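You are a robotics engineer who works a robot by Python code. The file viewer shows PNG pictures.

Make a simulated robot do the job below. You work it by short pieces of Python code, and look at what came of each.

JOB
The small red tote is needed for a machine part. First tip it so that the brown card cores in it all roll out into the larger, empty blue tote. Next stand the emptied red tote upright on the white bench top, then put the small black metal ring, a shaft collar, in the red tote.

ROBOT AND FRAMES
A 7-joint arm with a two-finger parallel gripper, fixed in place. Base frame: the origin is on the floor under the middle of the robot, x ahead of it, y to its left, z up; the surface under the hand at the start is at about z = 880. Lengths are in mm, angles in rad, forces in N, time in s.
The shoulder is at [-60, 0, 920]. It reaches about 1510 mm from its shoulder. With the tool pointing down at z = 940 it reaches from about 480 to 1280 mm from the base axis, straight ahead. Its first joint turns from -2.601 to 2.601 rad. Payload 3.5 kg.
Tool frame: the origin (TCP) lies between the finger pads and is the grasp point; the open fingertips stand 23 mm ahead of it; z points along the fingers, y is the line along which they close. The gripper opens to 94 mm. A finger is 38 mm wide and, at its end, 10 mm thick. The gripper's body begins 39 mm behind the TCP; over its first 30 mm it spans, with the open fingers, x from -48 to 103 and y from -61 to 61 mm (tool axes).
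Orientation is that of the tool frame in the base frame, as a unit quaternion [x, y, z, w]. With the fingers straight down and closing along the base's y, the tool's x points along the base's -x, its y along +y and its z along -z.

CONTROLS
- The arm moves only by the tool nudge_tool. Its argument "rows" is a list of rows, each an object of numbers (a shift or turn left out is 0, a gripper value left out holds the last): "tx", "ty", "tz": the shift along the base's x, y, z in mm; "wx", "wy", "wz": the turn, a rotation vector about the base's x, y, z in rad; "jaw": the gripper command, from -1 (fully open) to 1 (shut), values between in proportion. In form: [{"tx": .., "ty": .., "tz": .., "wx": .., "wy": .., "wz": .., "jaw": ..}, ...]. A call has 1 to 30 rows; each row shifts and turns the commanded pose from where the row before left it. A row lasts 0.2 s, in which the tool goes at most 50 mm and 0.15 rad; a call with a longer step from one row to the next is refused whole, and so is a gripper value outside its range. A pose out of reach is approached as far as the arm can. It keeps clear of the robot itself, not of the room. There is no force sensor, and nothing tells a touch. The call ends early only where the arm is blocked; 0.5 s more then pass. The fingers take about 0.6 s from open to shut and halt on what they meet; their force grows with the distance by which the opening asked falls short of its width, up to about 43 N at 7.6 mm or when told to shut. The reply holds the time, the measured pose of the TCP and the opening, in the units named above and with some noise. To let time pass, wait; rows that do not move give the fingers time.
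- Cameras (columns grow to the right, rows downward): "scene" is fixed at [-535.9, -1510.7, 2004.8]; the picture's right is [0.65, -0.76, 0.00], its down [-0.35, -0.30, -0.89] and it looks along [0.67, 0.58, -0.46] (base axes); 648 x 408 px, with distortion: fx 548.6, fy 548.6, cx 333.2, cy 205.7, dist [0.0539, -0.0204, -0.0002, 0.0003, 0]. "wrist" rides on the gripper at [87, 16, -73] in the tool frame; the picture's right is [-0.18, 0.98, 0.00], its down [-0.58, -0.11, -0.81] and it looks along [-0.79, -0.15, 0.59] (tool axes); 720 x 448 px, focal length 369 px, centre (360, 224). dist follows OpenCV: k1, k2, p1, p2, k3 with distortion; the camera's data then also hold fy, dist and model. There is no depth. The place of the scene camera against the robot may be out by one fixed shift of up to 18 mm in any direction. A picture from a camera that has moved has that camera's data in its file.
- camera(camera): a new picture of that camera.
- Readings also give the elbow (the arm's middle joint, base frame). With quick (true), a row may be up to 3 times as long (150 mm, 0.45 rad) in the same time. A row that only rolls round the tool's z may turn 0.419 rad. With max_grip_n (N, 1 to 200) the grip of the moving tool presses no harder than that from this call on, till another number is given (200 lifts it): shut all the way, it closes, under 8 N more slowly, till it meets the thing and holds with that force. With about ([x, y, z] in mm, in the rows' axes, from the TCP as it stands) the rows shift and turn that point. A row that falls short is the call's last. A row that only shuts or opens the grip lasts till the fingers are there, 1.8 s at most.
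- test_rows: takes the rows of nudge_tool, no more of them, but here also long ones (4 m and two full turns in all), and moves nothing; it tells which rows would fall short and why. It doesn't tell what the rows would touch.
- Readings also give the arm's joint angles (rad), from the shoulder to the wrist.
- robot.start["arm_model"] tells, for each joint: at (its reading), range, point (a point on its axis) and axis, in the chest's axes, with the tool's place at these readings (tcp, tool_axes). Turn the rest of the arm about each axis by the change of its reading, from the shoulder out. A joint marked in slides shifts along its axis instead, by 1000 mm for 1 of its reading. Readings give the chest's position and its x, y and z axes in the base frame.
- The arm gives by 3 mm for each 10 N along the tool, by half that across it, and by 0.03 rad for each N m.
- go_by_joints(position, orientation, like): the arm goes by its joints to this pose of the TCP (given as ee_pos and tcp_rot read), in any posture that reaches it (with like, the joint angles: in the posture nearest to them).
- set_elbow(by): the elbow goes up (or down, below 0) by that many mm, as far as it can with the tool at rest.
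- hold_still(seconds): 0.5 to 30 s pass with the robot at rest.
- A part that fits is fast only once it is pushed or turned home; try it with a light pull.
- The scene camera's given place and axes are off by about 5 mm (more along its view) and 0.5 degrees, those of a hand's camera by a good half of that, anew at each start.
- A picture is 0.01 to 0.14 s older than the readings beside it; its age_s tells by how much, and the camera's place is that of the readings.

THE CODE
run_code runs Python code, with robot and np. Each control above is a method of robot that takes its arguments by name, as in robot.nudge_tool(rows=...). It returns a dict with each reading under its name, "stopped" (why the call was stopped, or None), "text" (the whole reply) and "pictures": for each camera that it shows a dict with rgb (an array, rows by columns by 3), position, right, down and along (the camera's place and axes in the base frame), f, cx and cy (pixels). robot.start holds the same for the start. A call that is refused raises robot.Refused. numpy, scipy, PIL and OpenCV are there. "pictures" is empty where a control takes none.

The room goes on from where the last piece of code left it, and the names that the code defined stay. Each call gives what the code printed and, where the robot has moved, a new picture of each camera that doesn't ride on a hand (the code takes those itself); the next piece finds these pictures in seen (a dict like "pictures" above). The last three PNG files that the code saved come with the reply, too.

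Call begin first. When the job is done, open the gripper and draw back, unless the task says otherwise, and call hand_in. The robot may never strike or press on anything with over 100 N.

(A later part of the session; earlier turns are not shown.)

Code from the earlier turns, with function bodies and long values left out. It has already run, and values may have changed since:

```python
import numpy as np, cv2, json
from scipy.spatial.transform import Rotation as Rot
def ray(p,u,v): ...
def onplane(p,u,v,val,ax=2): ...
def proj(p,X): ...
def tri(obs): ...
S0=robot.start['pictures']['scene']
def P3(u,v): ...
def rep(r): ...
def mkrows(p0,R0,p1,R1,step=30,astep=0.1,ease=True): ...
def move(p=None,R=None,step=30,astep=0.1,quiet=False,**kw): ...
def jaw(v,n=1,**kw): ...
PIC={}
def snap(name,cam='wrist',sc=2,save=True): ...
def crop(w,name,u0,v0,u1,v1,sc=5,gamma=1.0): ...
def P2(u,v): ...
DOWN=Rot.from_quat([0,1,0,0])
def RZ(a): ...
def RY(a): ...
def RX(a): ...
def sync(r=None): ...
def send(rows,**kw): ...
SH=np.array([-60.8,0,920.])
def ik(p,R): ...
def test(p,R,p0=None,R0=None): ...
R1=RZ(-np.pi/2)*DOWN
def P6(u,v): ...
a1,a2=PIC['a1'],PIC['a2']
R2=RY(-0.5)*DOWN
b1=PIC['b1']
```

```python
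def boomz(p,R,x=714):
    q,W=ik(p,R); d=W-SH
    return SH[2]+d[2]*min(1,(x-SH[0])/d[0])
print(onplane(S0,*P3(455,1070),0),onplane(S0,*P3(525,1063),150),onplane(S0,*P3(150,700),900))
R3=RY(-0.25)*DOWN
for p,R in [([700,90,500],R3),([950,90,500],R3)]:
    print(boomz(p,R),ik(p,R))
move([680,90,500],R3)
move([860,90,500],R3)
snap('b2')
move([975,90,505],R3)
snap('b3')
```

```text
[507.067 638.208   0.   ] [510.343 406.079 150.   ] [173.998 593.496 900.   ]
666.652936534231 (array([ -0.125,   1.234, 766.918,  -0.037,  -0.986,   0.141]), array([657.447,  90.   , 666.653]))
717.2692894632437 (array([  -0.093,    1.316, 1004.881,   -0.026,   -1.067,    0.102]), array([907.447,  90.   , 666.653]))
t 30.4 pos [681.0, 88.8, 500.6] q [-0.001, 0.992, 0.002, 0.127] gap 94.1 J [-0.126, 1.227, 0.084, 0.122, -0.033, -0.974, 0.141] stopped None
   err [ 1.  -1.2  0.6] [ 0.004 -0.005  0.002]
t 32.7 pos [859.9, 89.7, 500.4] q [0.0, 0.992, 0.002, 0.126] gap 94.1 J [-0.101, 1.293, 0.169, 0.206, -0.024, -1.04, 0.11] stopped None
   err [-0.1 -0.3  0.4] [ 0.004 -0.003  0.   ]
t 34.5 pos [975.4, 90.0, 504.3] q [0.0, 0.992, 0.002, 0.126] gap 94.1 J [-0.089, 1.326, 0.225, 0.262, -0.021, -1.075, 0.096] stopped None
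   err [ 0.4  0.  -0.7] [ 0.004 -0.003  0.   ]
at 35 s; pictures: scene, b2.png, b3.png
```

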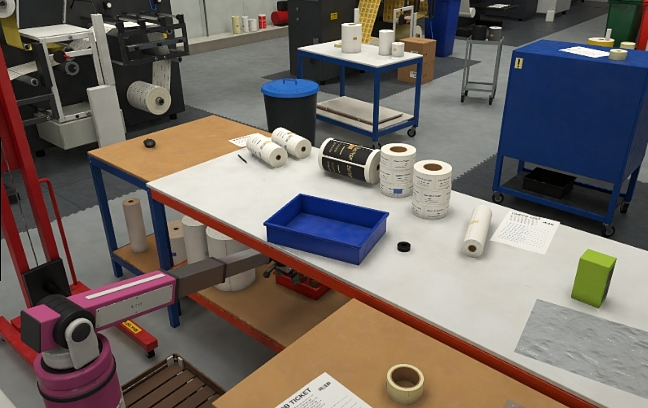

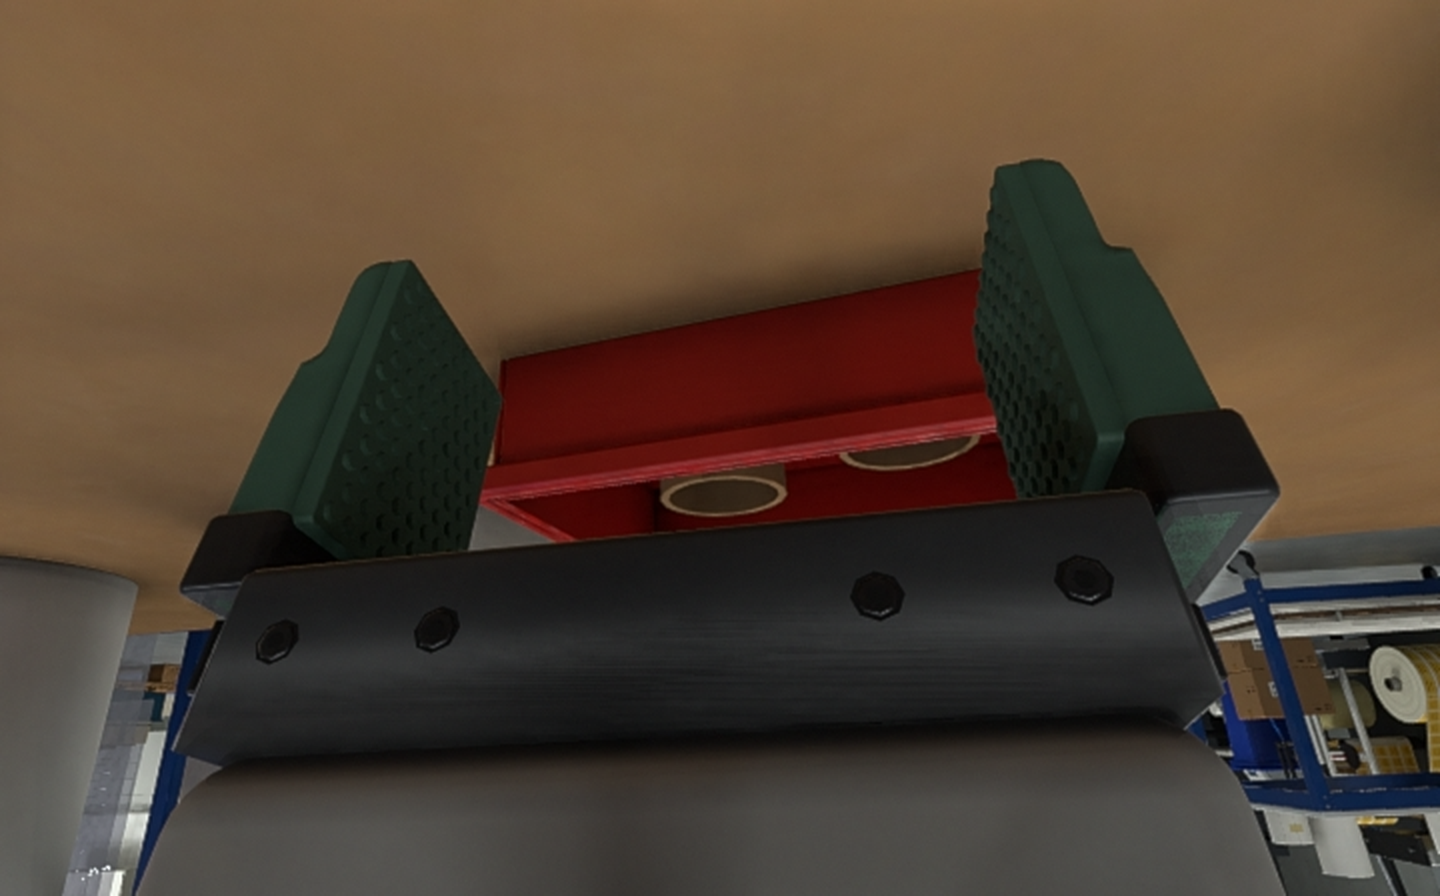

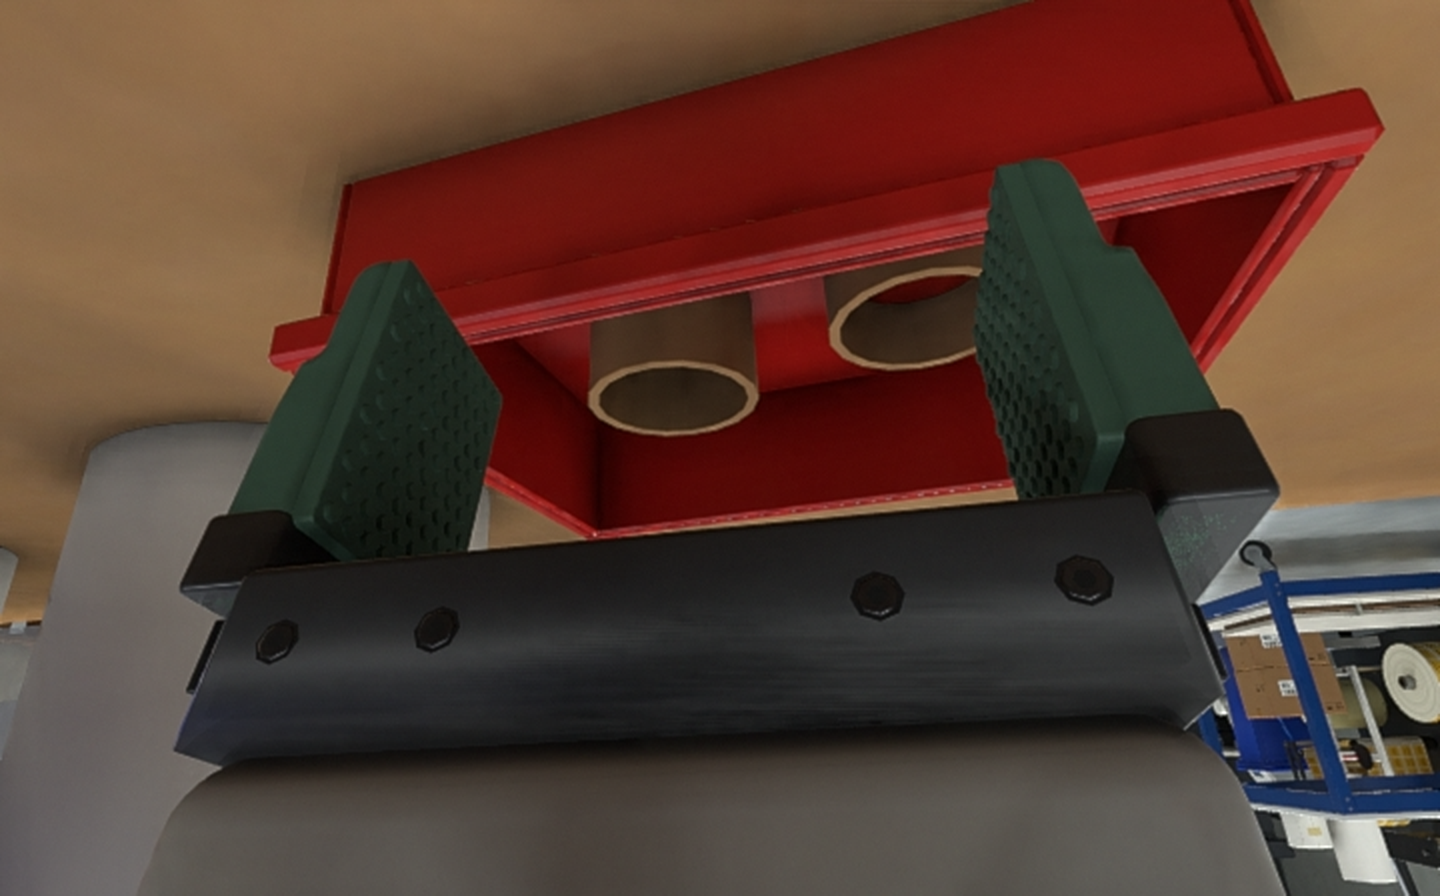

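```python
b2,b3=PIC['b2'],PIC['b3']
print('rim NL top',tri([(b1,*P2(959,262)),(b3,*P2(1385,128))]))
print('rim NL low',tri([(b1,*P2(957,246)),(b3,*P2(1364,89))]))
print('rim NR top',tri([(b1,*P2(612,320)),(b3,*P2(270,361))]))
print('rim NR low',tri([(b1,*P2(613,307)),(b3,*P2(275,327))]))
print('rim FR top',tri([(b1,*P2(691,376)),(b3,*P2(593,541))]))
print('bot NR',tri([(b1,*P2(619,245)),(b2,*P2(501,361)),(b3,*P2(345,185))]))
print('core R',tri([(b1,*P2(742,317)),(b2,*P2(724,495)),(b3,*P2(674,398))]))
print('core L',tri([(b1,*P2(847,284)),(b2,*P2(909,447)),(b3,*P2(928,317))]))
crop(b3,'c1',560,20,720,200,7,0.7)
crop(b3,'c2',120,80,280,260,7,0.7)
crop(seen['scene'],'c3',160,200,340,320,7)
```

```text
rim NL top (array([1008.816,  221.643,  445.588]), [0.16517636164180094, 0.16517636164167576])
rim NL low (array([1010.309,  222.458,  433.1  ]), [0.7137828643945805, 0.7137828643944395])
rim NR top (array([1035.298,  -51.898,  444.021]), [1.4056340986243507, 1.405634098624283])
rim NR low (array([1032.411,  -49.625,  434.4  ]), [1.7011208221582004, 1.7011208221580387])
rim FR top (array([1247.393,  -28.564,  445.712]), [1.7569306500456292, 1.756930650045576])
bot NR (array([1041.707,  -42.851,  376.918]), [0.8569563317301938, 0.48110914810442157, 0.8315330653412433])
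core R (array([1133.389,   45.359,  423.691]), [0.8278128772055647, 0.36614098586733346, 0.7301873364344305])
core L (array([1114.275,  144.477,  413.778]), [1.368214524504224, 1.503766125744149, 0.23684467719418797])
at 35 s; pictures: c1.png, c2.png, c3.png
```

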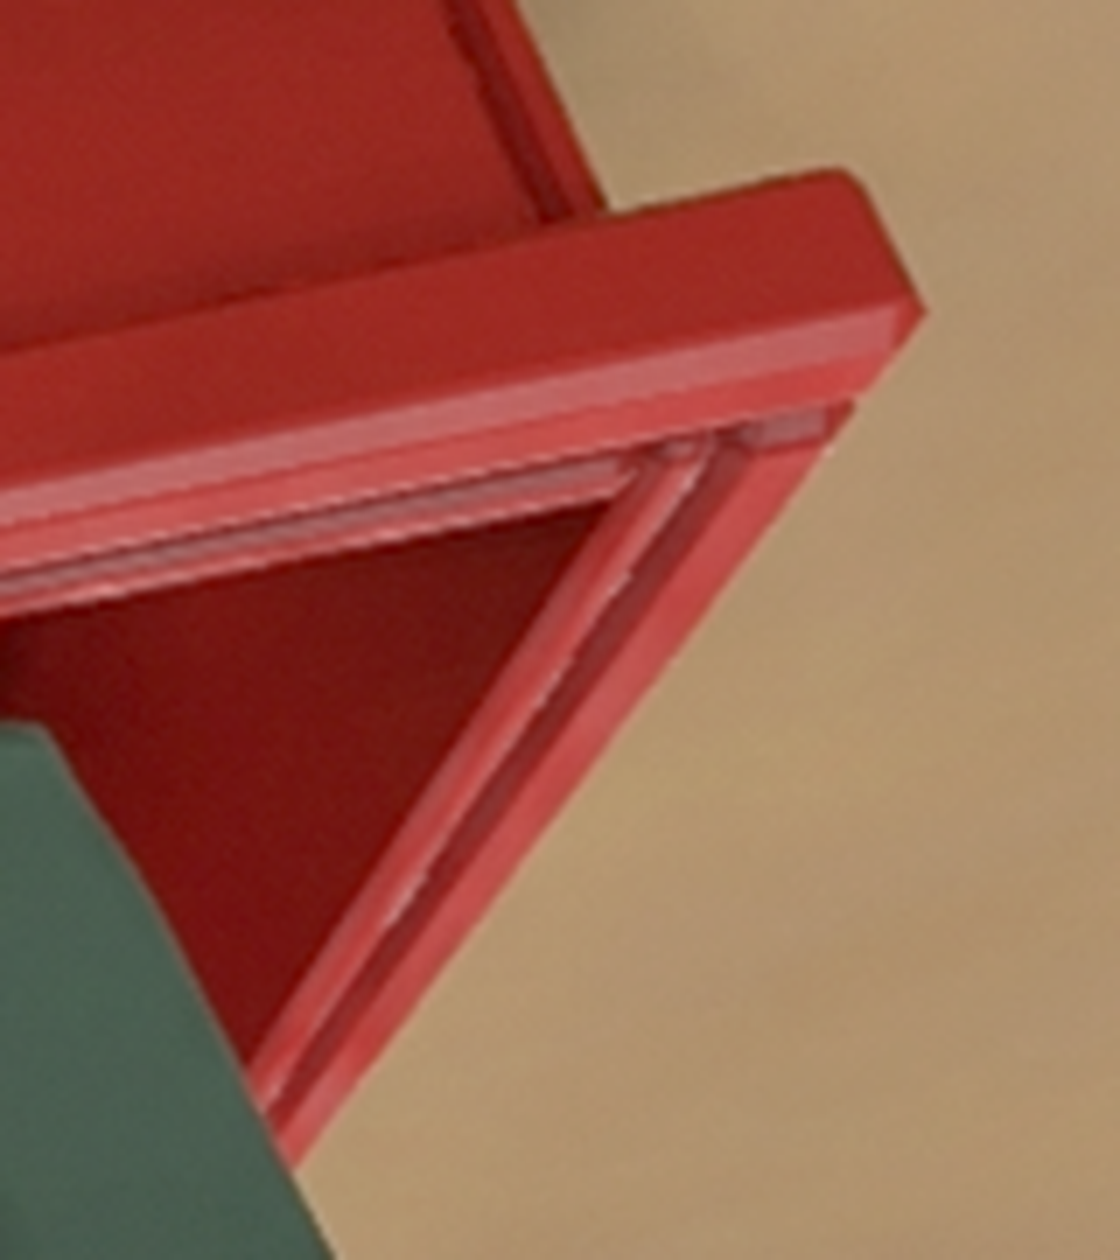

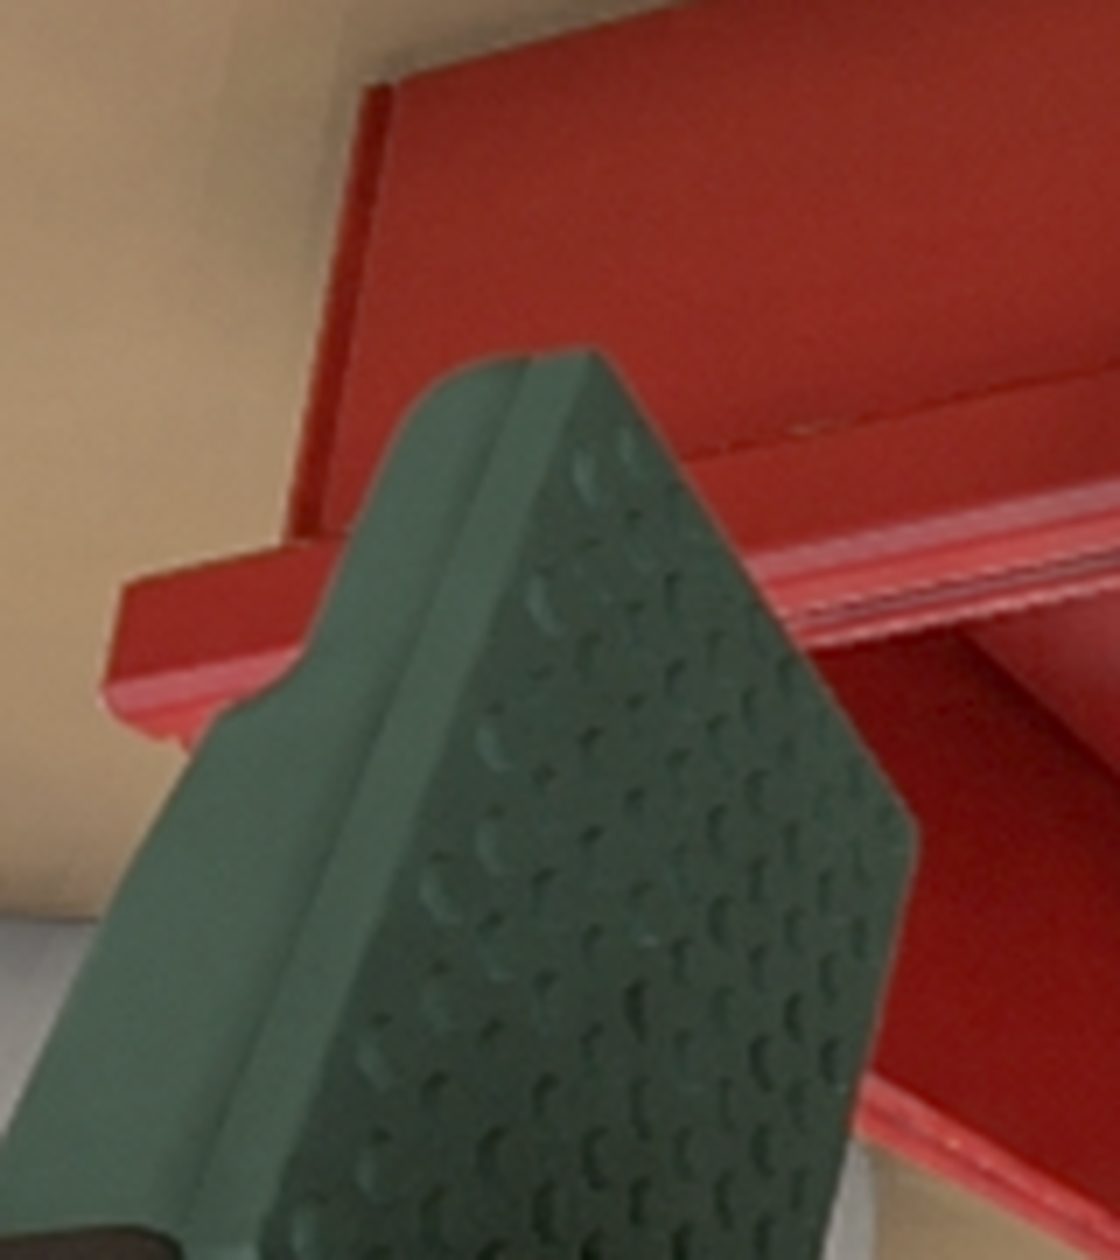

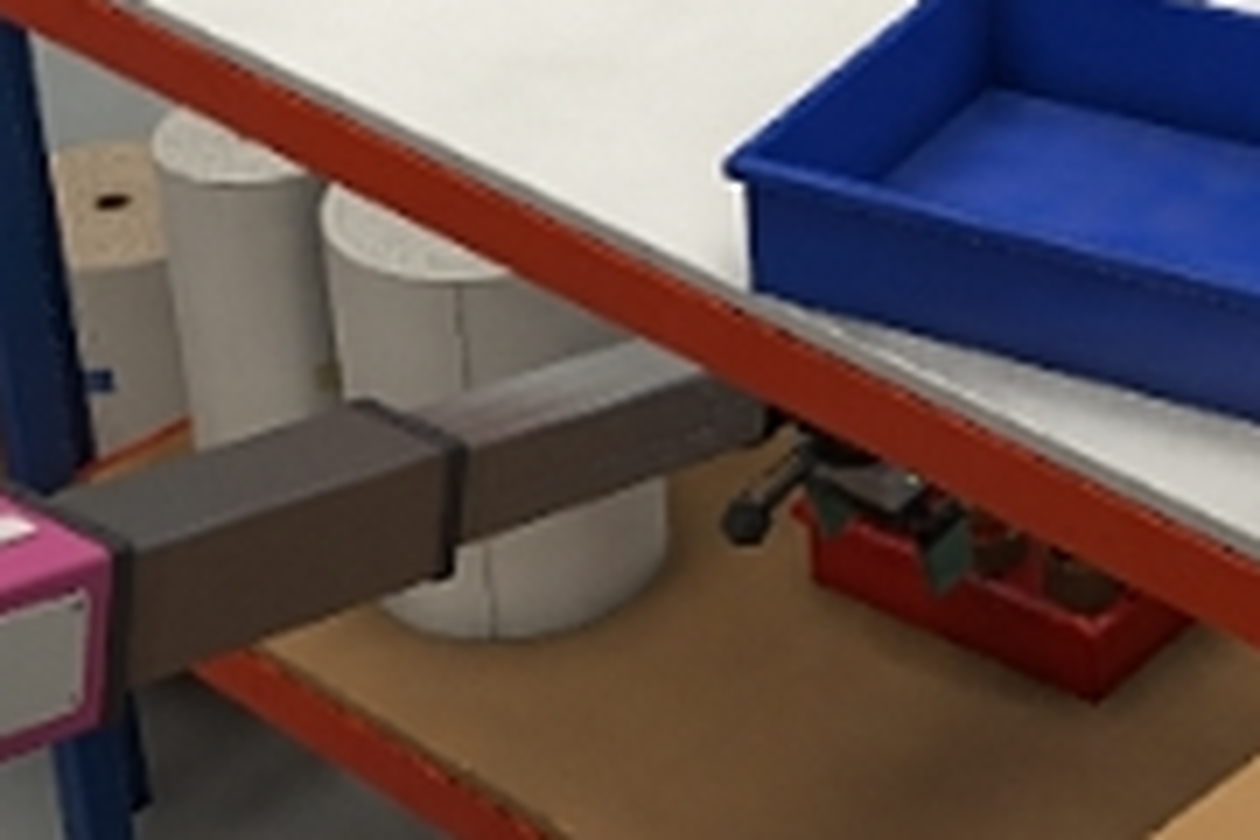

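```python
yaw0=np.arctan2(25,273)
RG=RZ(np.pi/2+yaw0)*DOWN
dv=np.array([np.cos(yaw0),np.sin(yaw0),0])
G=np.array([1021.5,85.5,425])+6*dv
print(G,boomz(G+[0,0,55],RG))
move([925,80,482],DOWN)
move([925,80,482],RG,astep=0.14)
move(G+[0,0,55],RG,step=20)
snap('b4')
crop(PIC['b4'],'b4g',0,0,720,300,2,0.7)
```

```text
[1027.475   86.047  425.   ] 729.1967561840017
t 36.1 pos [924.7, 80.5, 482.3] q [-0.001, 1.0, 0.0, -0.002] gap 94.1 J [-0.08, 1.309, 0.223, 0.258, 0.003, -1.312, 0.077] stopped None
   err [-0.3  0.5  0.3] [0.    0.004 0.002]
t 39.4 pos [924.5, 80.2, 481.1] q [0.74, -0.673, 0.001, 0.003] gap 94.1 J [-0.082, 1.309, 0.225, 0.258, -0.005, -1.311, -1.581] stopped None
   err [-0.5  0.2 -0.9] [-0.006  0.003  0.003]
t 41.6 pos [1027.8, 86.1, 480.0] q [0.739, -0.674, 0.002, 0.003] gap 94.1 J [-0.08, 1.332, 0.276, 0.307, -0.005, -1.333, -1.58] stopped None
   err [0.325 0.053 0.   ] [-0.007  0.001  0.001]
at 42 s; pictures: scene, b4.png, b4g.png
```

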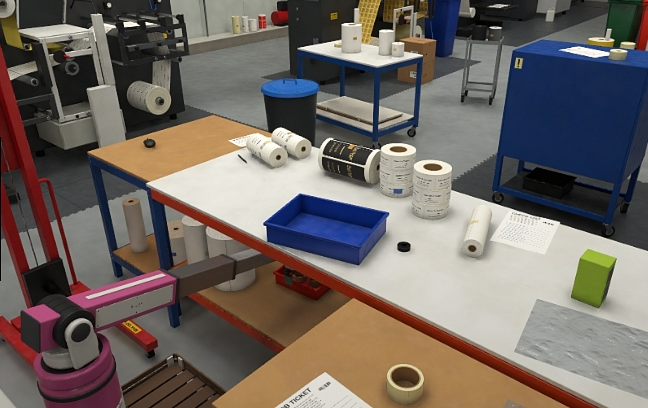

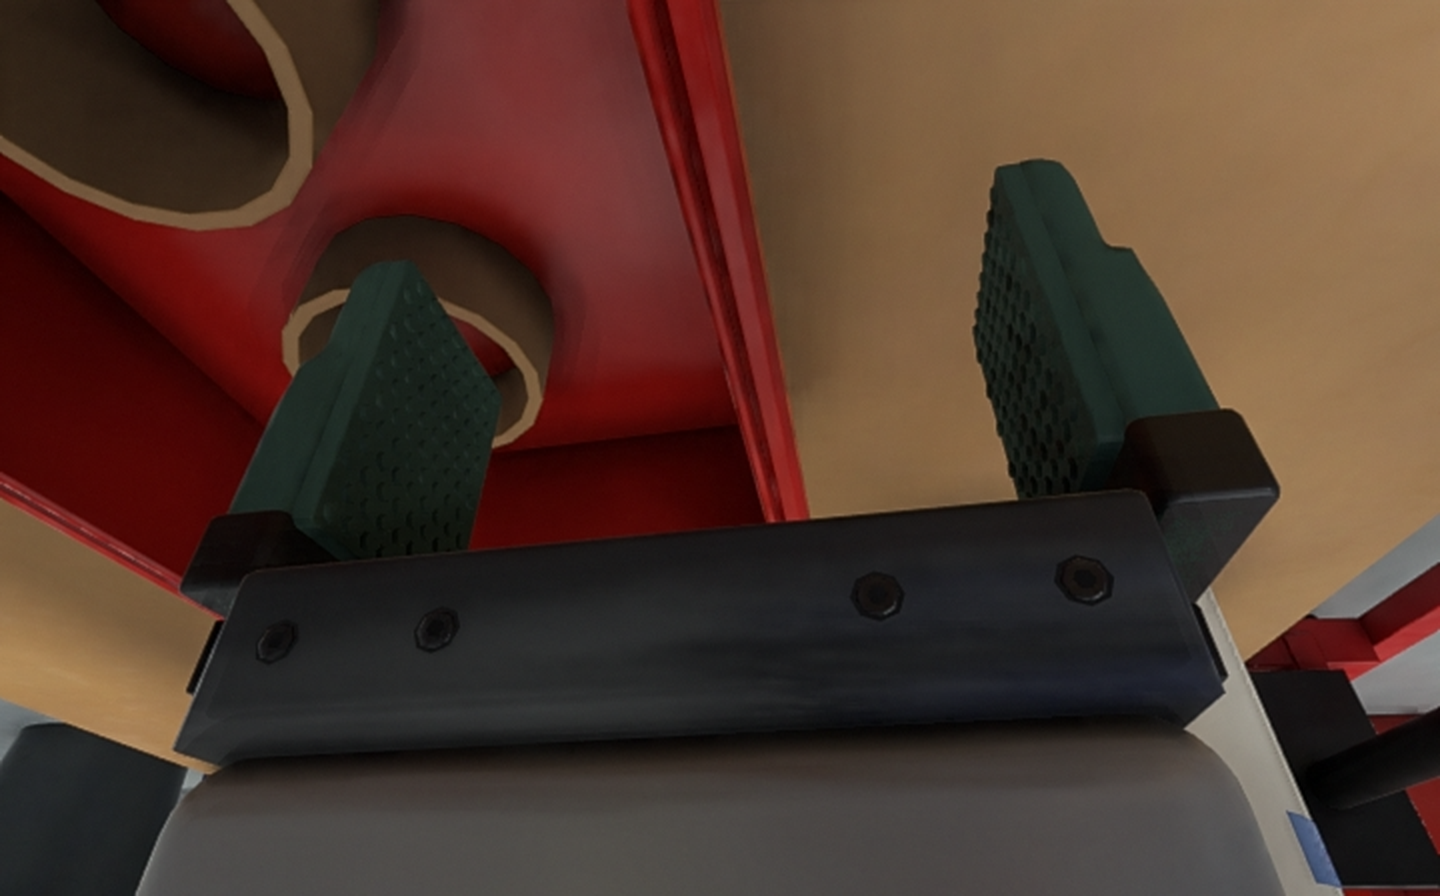

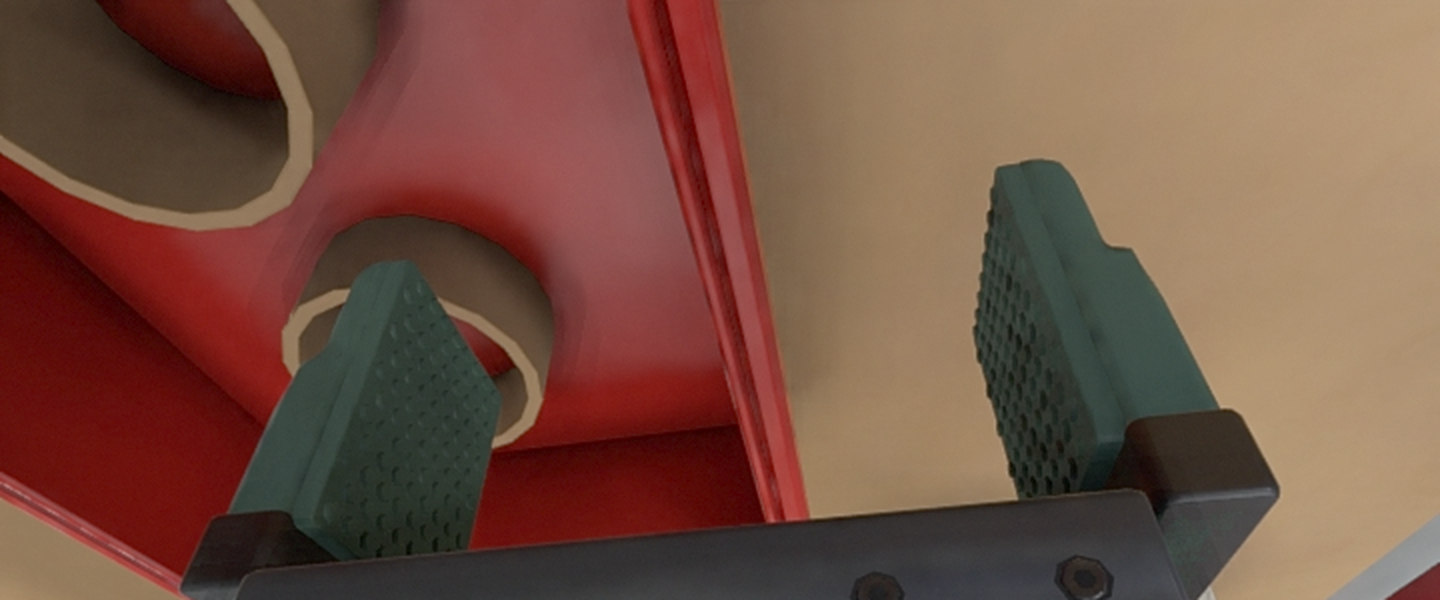

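```python
b4=PIC['b4']
def totool(w,X): return Rot.from_quat(w['q']).inv().apply(np.array(X)-w['ee'])
for u,v in [(627,0),(718,0),(767,521),(809,518),(0,475),(185,585)]:
    X=onplane(b4,*P2(u,v),445);print(X,totool(b4,X))
for u,v in [(737,425),(500,450)]:
    X=onplane(b4,*P2(u,v),383);print('floor',X,totool(b4,X))
print(proj(b4,[[1008.8,221.6,445],[1034,-51,445],[1021,85,445]])*2)
# tote model in tool frame: +y_tool points to robot, tote lies at -y
BC=np.array([894.5,-239,969.]);azv=np.radians(14.6)
V=np.array([np.cos(azv),np.sin(azv),0]);U=np.array([np.sin(azv),-np.cos(azv),0])
def Rphi(phi): return RZ(np.pi/2+phi)*DOWN
phiP=azv-np.pi
def Rtip(th): return Rot.from_rotvec(U*th)*Rphi(phiP)
print(Rtip(np.pi/2).apply([0,0,1]),Rtip(0).apply([0,-1,0]))
LIP=np.array([0,-200,-20.])
for th in range(0,141,20):
    R=Rtip(np.radians(th));p=BC+30*V+[0,0,30]-R.apply(LIP)
    print(th,p,ik(p,R))
```

```text
[1036.749   41.107  445.   ] [45.599 -5.137 35.   ]
[1024.402   42.284  445.   ] [43.3    7.051 35.   ]
[1023.762  179.921  445.   ] [-93.821  -4.863  35.   ]
[1011.836  179.438  445.   ] [-94.428   7.057  35.   ]
[1220.742  137.584  445.   ] [ -33.698 -197.162   35.   ]
[1215.815  201.885  445.   ] [ -98.18  -198.119   35.   ]
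floor [1033.939  213.044  383.   ] [-125.878  -18.018   97.   ]
floor [1126.891  219.717  383.   ] [-124.046 -111.192   97.   ]
[[  817.555   583.624]
 [  205.294 -2748.509]
 [  758.776   250.783]]
[0.968 0.252 0.   ] [-0.968 -0.252  0.   ]
0 [1117.073 -181.024  979.   ] (array([   0.152,    1.762, 1213.885,    0.   ,   -1.762,    1.163]), array([1117.073, -181.024, 1151.   ]))
20 [1112.021 -182.34  1048.61 ] (array([   0.175,    1.822, 1169.756,    0.143,   -1.503,    1.154]), array([1055.093, -197.169, 1210.237]))
40 [1084.234 -189.578 1112.237] (array([   0.206,    1.867, 1108.96 ,    0.308,   -1.238,    1.104]), array([ 977.244, -217.447, 1243.996]))
60 [1037.063 -201.865 1162.205] (array([   0.246,    1.893, 1036.635,    0.527,   -0.974,    0.988]), array([ 892.917, -239.412, 1248.205]))
80 [ 976.2   -217.719 1192.489] (array([  0.29 ,   1.891, 959.952,   0.87 ,  -0.731,   0.742]), array([ 812.282, -260.416, 1222.356]))
100 [ 908.983 -235.227 1199.435] (array([  0.332,   1.856, 888.226,   1.454,  -0.581,   0.254]), array([ 745.066, -277.925, 1169.567]))
120 [ 843.522 -252.279 1182.205] (array([  0.364,   1.784, 832.414,   2.165,  -0.652,  -0.362]), array([ 699.375, -289.826, 1096.205]))
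140 [ 787.71  -266.817 1142.878] (array([  0.378,   1.684, 803.116,   2.645,  -0.925,  -0.744]), array([ 680.721, -294.685, 1011.119]))
at 42 s; pictures: none, as the robot has not moved
```

```python
jaw(0.05)
G=G-1*dv
move(G+[0,0,20],RG,step=12)
snap('b5')
move(G,RG,step=8)
snap('b6')
```

```text
t 42.4 pos [1027.4, 86.7, 479.5] q [0.739, -0.674, 0.002, 0.003] gap 44.8 J [-0.08, 1.332, 0.276, 0.307, -0.005, -1.333, -1.58] stopped None
t 43.9 pos [1026.3, 86.5, 444.2] q [0.738, -0.674, 0.002, 0.003] gap 44.8 J [-0.08, 1.3, 0.279, 0.311, -0.005, -1.302, -1.58] stopped None
   err [-0.179  0.544 -0.8  ] [-0.007  0.001 -0.001]
t 45.4 pos [1026.7, 86.0, 426.0] q [0.738, -0.674, 0.002, 0.003] gap 44.8 J [-0.08, 1.285, 0.283, 0.314, -0.005, -1.286, -1.58] stopped None
   err [0.221 0.044 1.   ] [-0.007  0.001 -0.001]
at 45 s; pictures: scene, b5.png, b6.png
```

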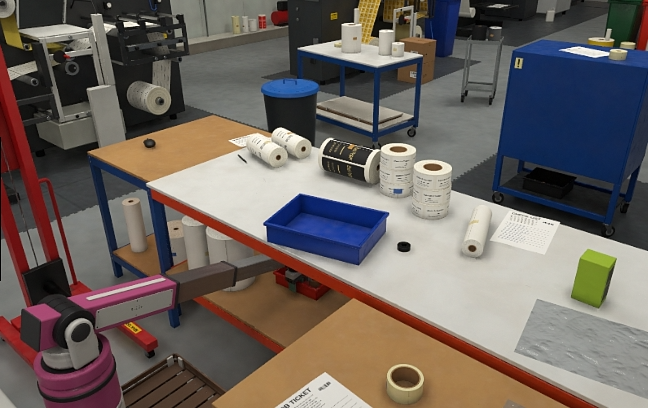

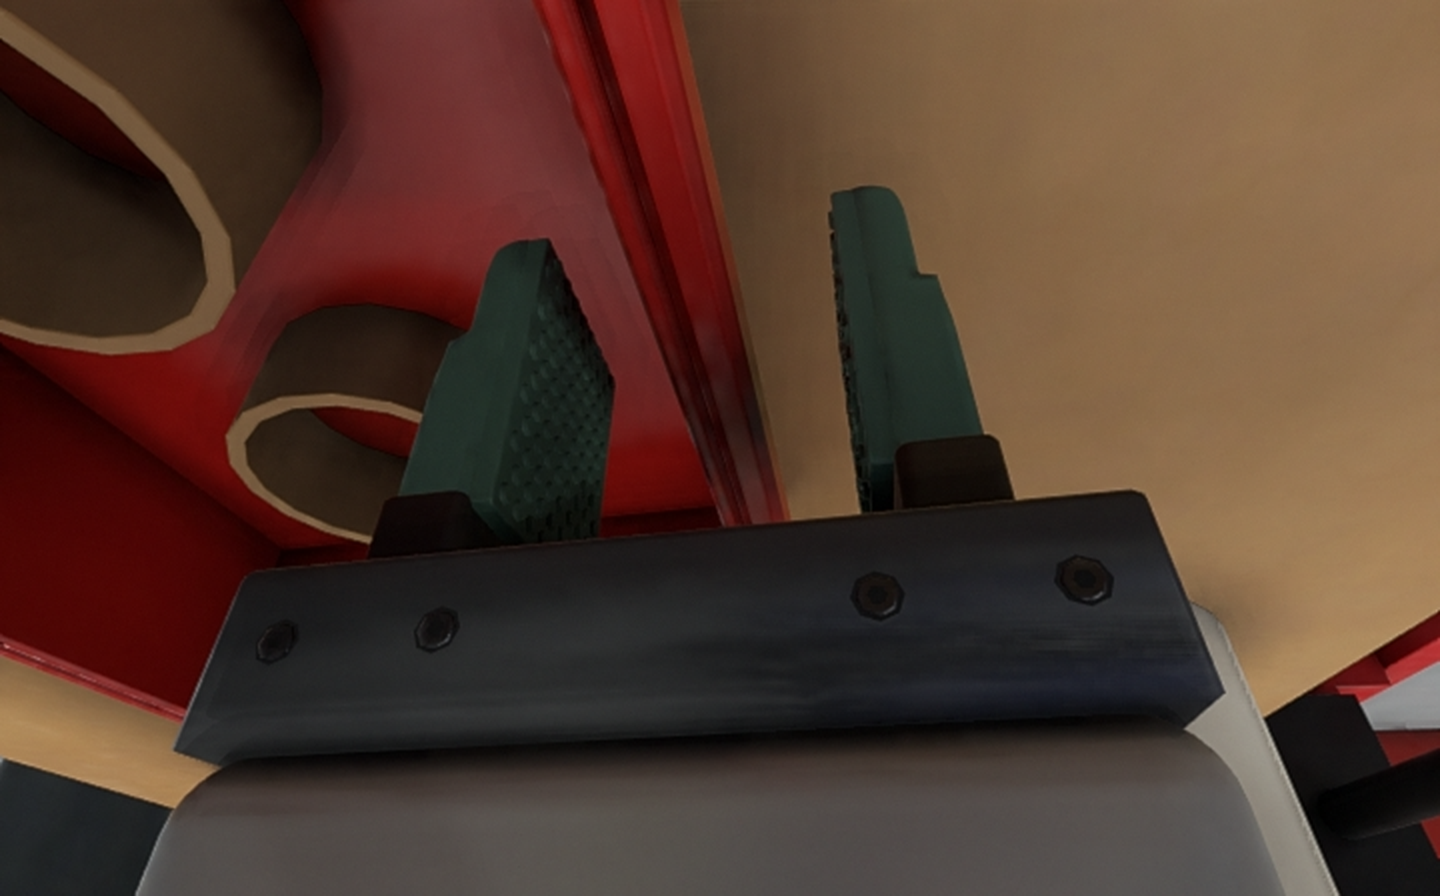

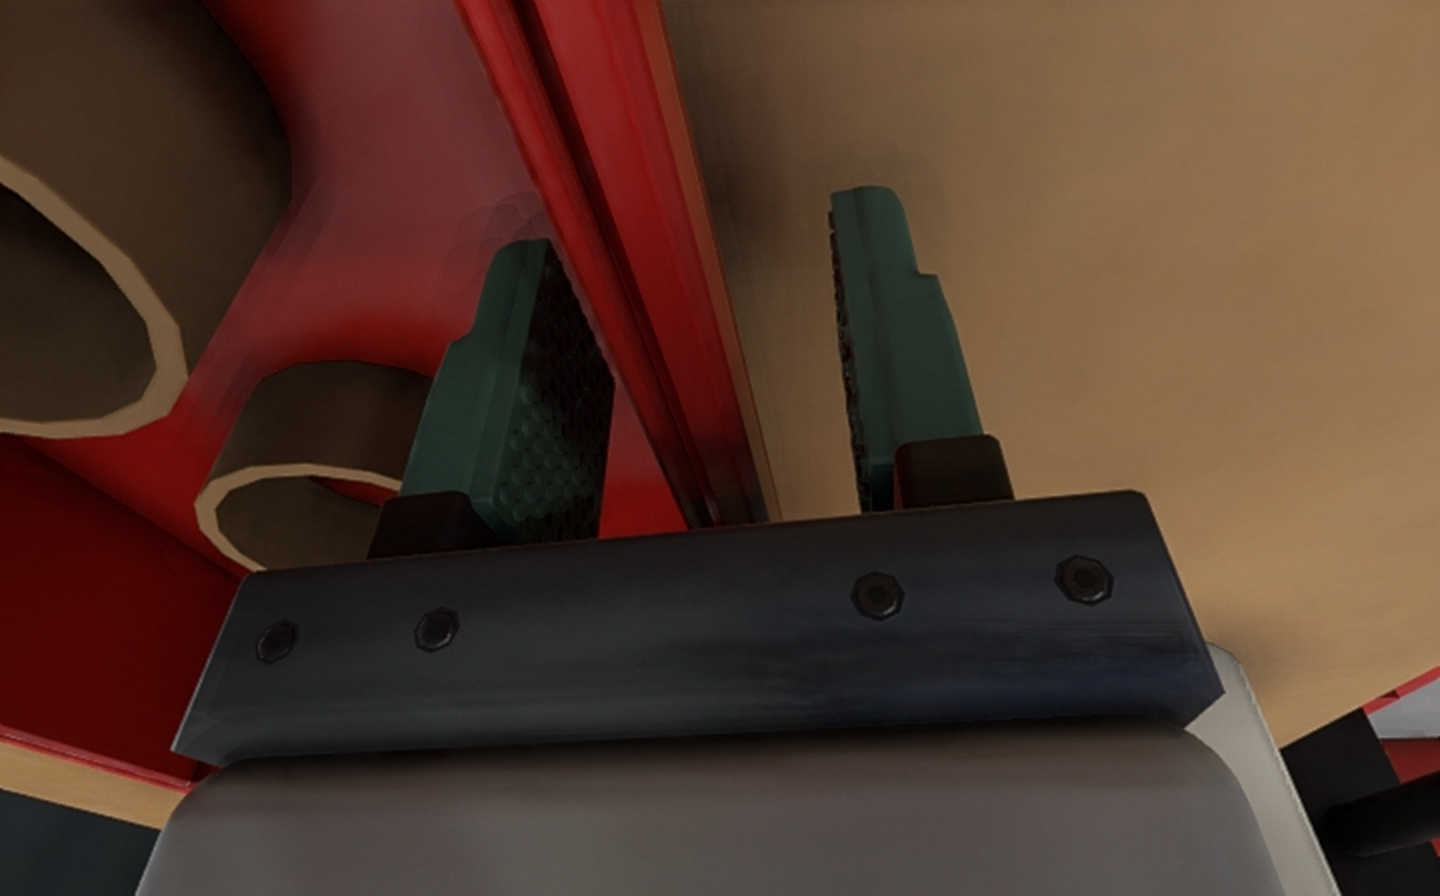

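```python
b5,b6=PIC['b5'],PIC['b6']
for z in (442,445,448):
    print(z,[ (onplane(w,*P2(u,v),z)-G)@dv for w,u,v in [(b4,627,0),(b5,534,0),(b6,455,0),(b4,767,521),(b5,724,526),(b6,690,528),(b4,0,475),(b5,0,640),(b6,0,728)]])
jaw(-0+0.6)
jaw(1.0)
snap('g0')
move(G+[0,0,25],RG,step=6)
snap('g1')
robot.hold_still(seconds=2)
snap('g2')
```

```text
442 [np.float64(6.699689625380373), np.float64(7.665166696002492), np.float64(6.619916121558168), np.float64(6.41873982570492), np.float64(7.633927871054916), np.float64(6.226545655322905), np.float64(204.00487677081912), np.float64(208.38625439975308), np.float64(209.26638646254665)]
445 [np.float64(6.136706272144085), np.float64(6.755344388608438), np.float64(5.418665931024206), np.float64(5.863275200381503), np.float64(6.725327421220767), np.float64(5.04592678294817), np.float64(198.16164755285212), np.float64(199.6255420909087), np.float64(197.43682489049243)]
448 [np.float64(5.573722918907798), np.float64(5.845522081214612), np.float64(4.2174157404902415), np.float64(5.307810575058196), np.float64(5.816726971386841), np.float64(3.8653079105734327), np.float64(192.31841833488534), np.float64(190.86482978206428), np.float64(185.607263318438)]
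t 46.2 pos [1024.7, 84.6, 425.6] q [0.738, -0.674, 0.002, 0.003] gap 18.6 J [-0.08, 1.285, 0.283, 0.314, -0.007, -1.286, -1.58] stopped None
t 47.1 pos [1024.9, 84.7, 425.7] q [0.739, -0.673, 0.004, 0.001] gap 11.8 J [-0.08, 1.285, 0.283, 0.314, -0.007, -1.283, -1.581] stopped None
t 49.1 pos [1026.5, 86.4, 450.6] q [0.739, -0.673, -0.002, 0.001] gap 11.8 J [-0.079, 1.306, 0.279, 0.311, 0.002, -1.309, -1.585] stopped None
   err [0.021 0.444 0.6  ] [0.001 0.004 0.002]
at 51 s; pictures: scene, g0.png, g1.png, g2.png
```

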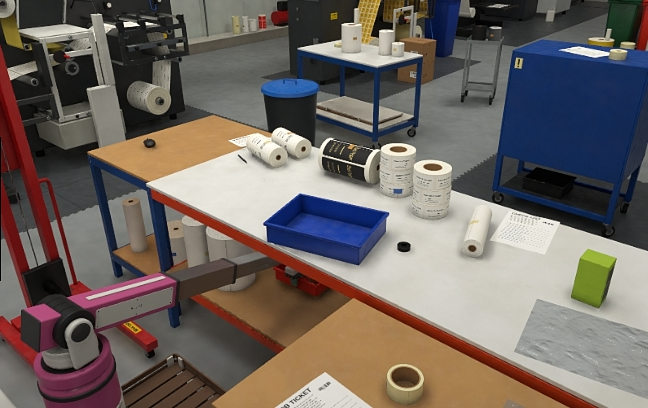

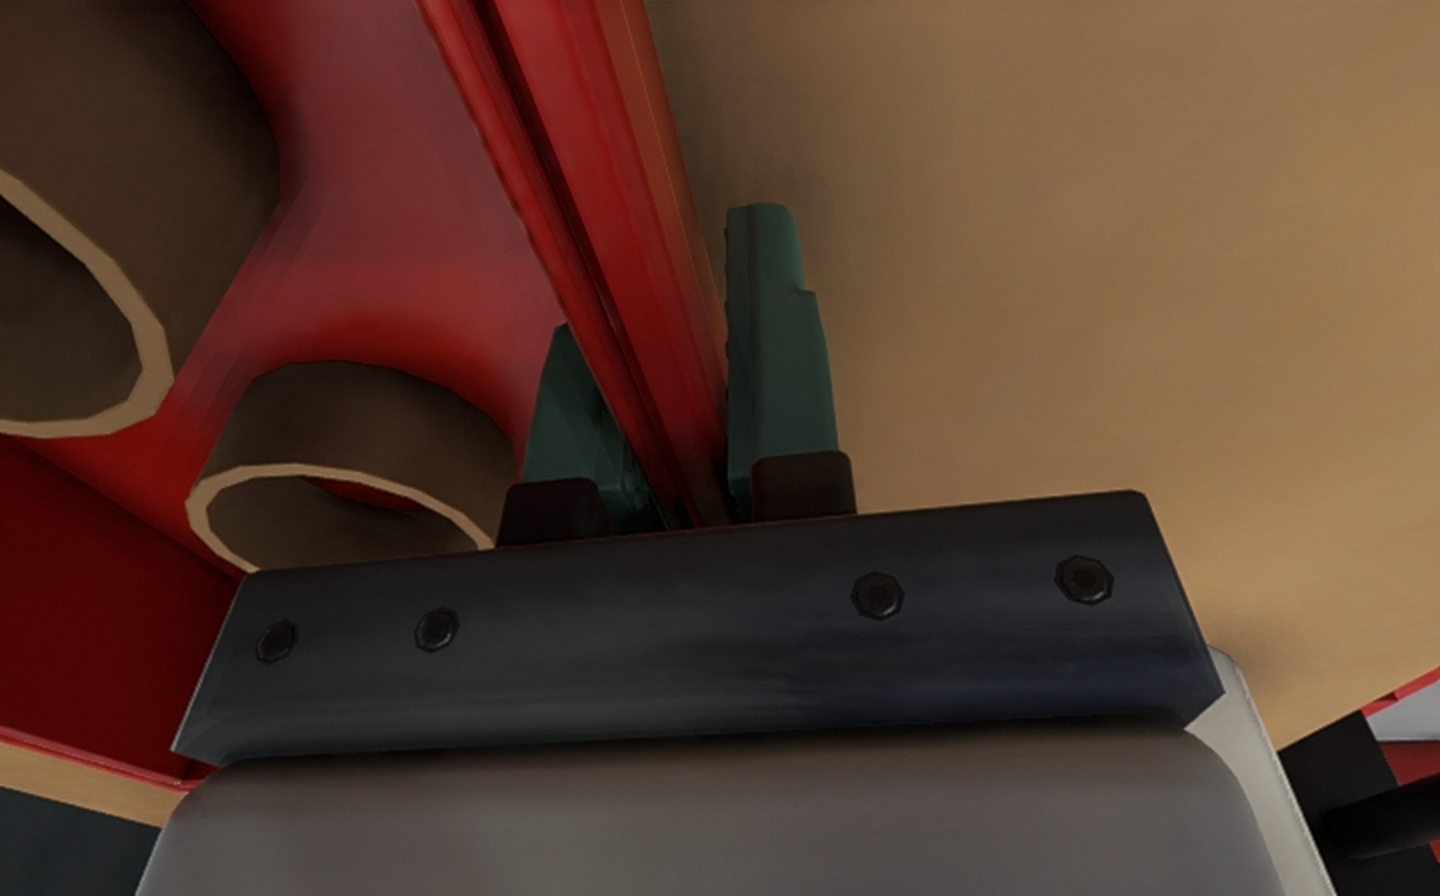

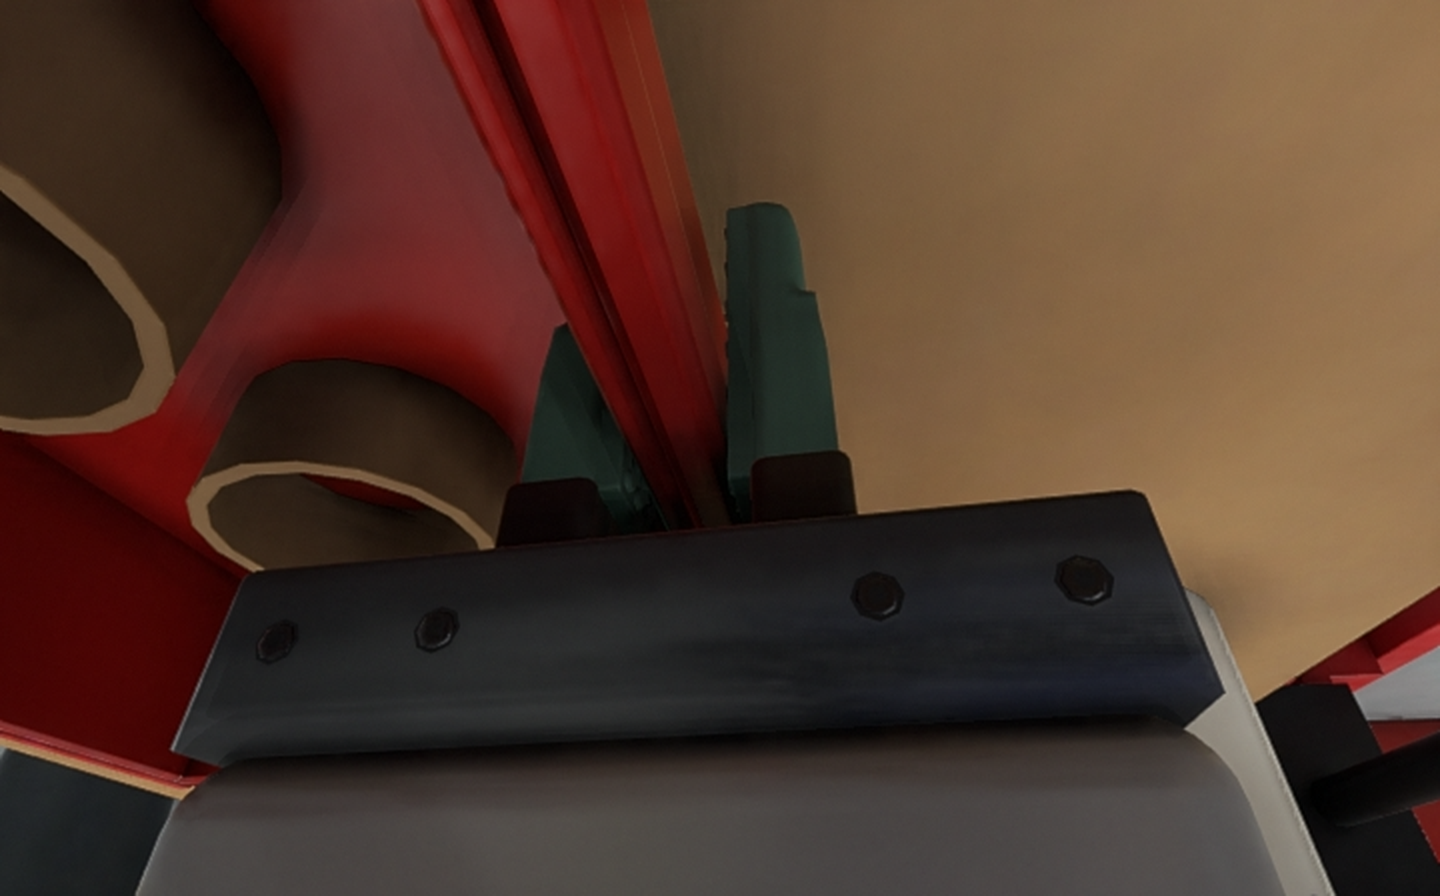

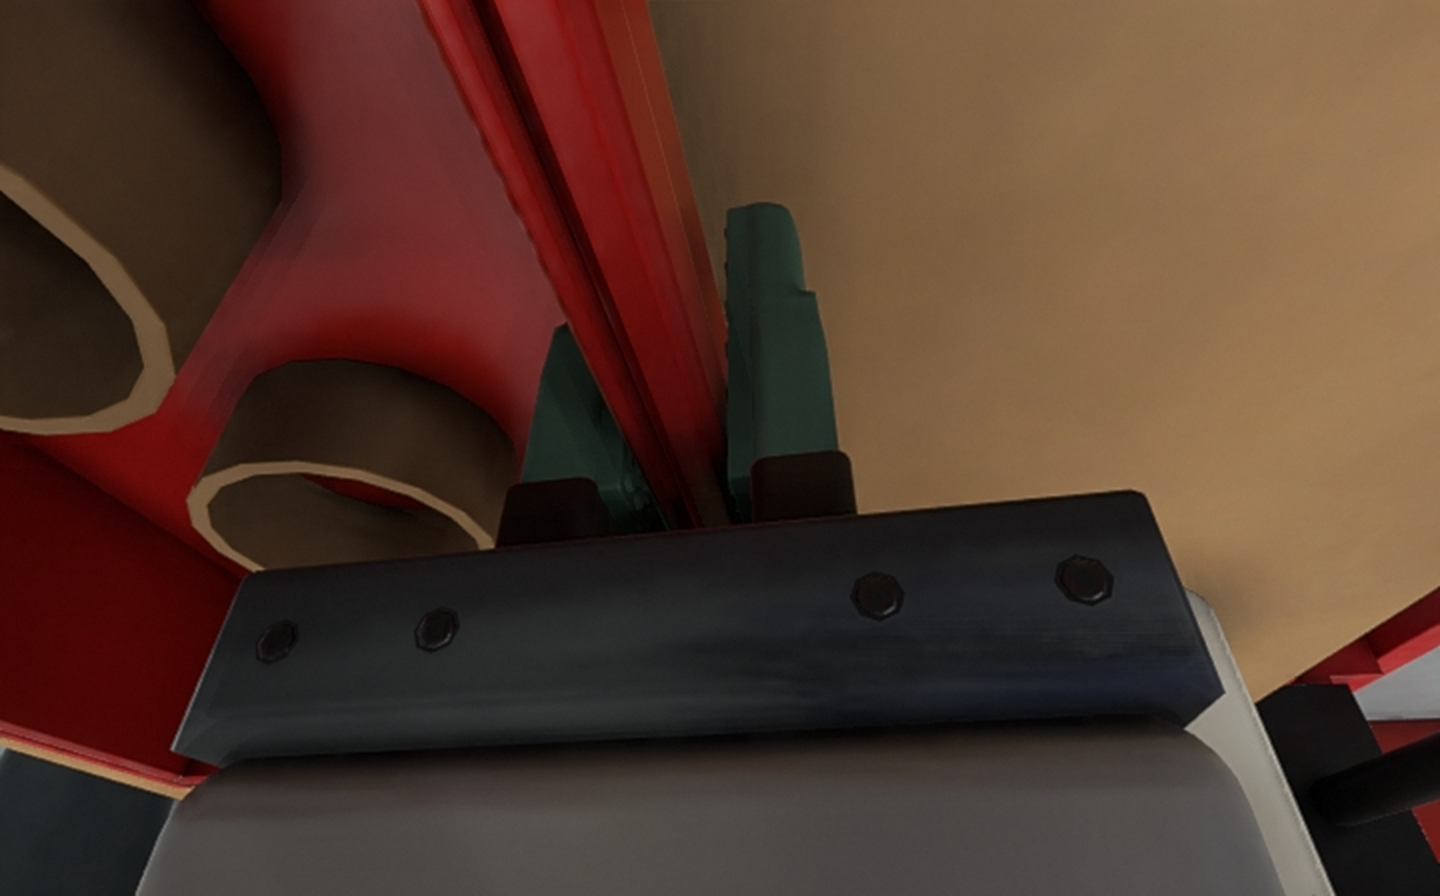

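```python
move([950,60,465],RG,step=15)
move([560,60,500],RG,step=25)
snap('g3',save=False)
RS=Rphi(-np.pi/2)
print(test([545,100,520],RS))
move([545,100,520],RS,astep=0.08)
snap('g4')
```

```text
t 53.2 pos [950.0, 60.0, 464.4] q [0.739, -0.673, -0.002, 0.001] gap 11.8 J [-0.059, 1.299, 0.241, 0.271, 0.002, -1.304, -1.604] stopped None
   err [ 0.   0.  -0.6] [0.001 0.004 0.002]
t 57.5 pos [559.6, 59.7, 499.3] q [0.739, -0.673, -0.002, 0.001] gap 11.8 J [-0.096, 1.194, 0.052, 0.079, 0.002, -1.197, -1.567] stopped None
   err [-0.4 -0.3 -0.7] [0.001 0.004 0.002]
every row is in reach
t 62.7 pos [545.2, 99.6, 519.8] q [-0.003, 1.0, 0.002, 0.0] gap 11.8 J [-0.162, 1.216, 0.045, 0.07, 0.003, -1.216, 0.155] stopped None
   err [ 0.2 -0.4 -0.2] [0.004 0.    0.006]
at 63 s; pictures: scene, g4.png
```

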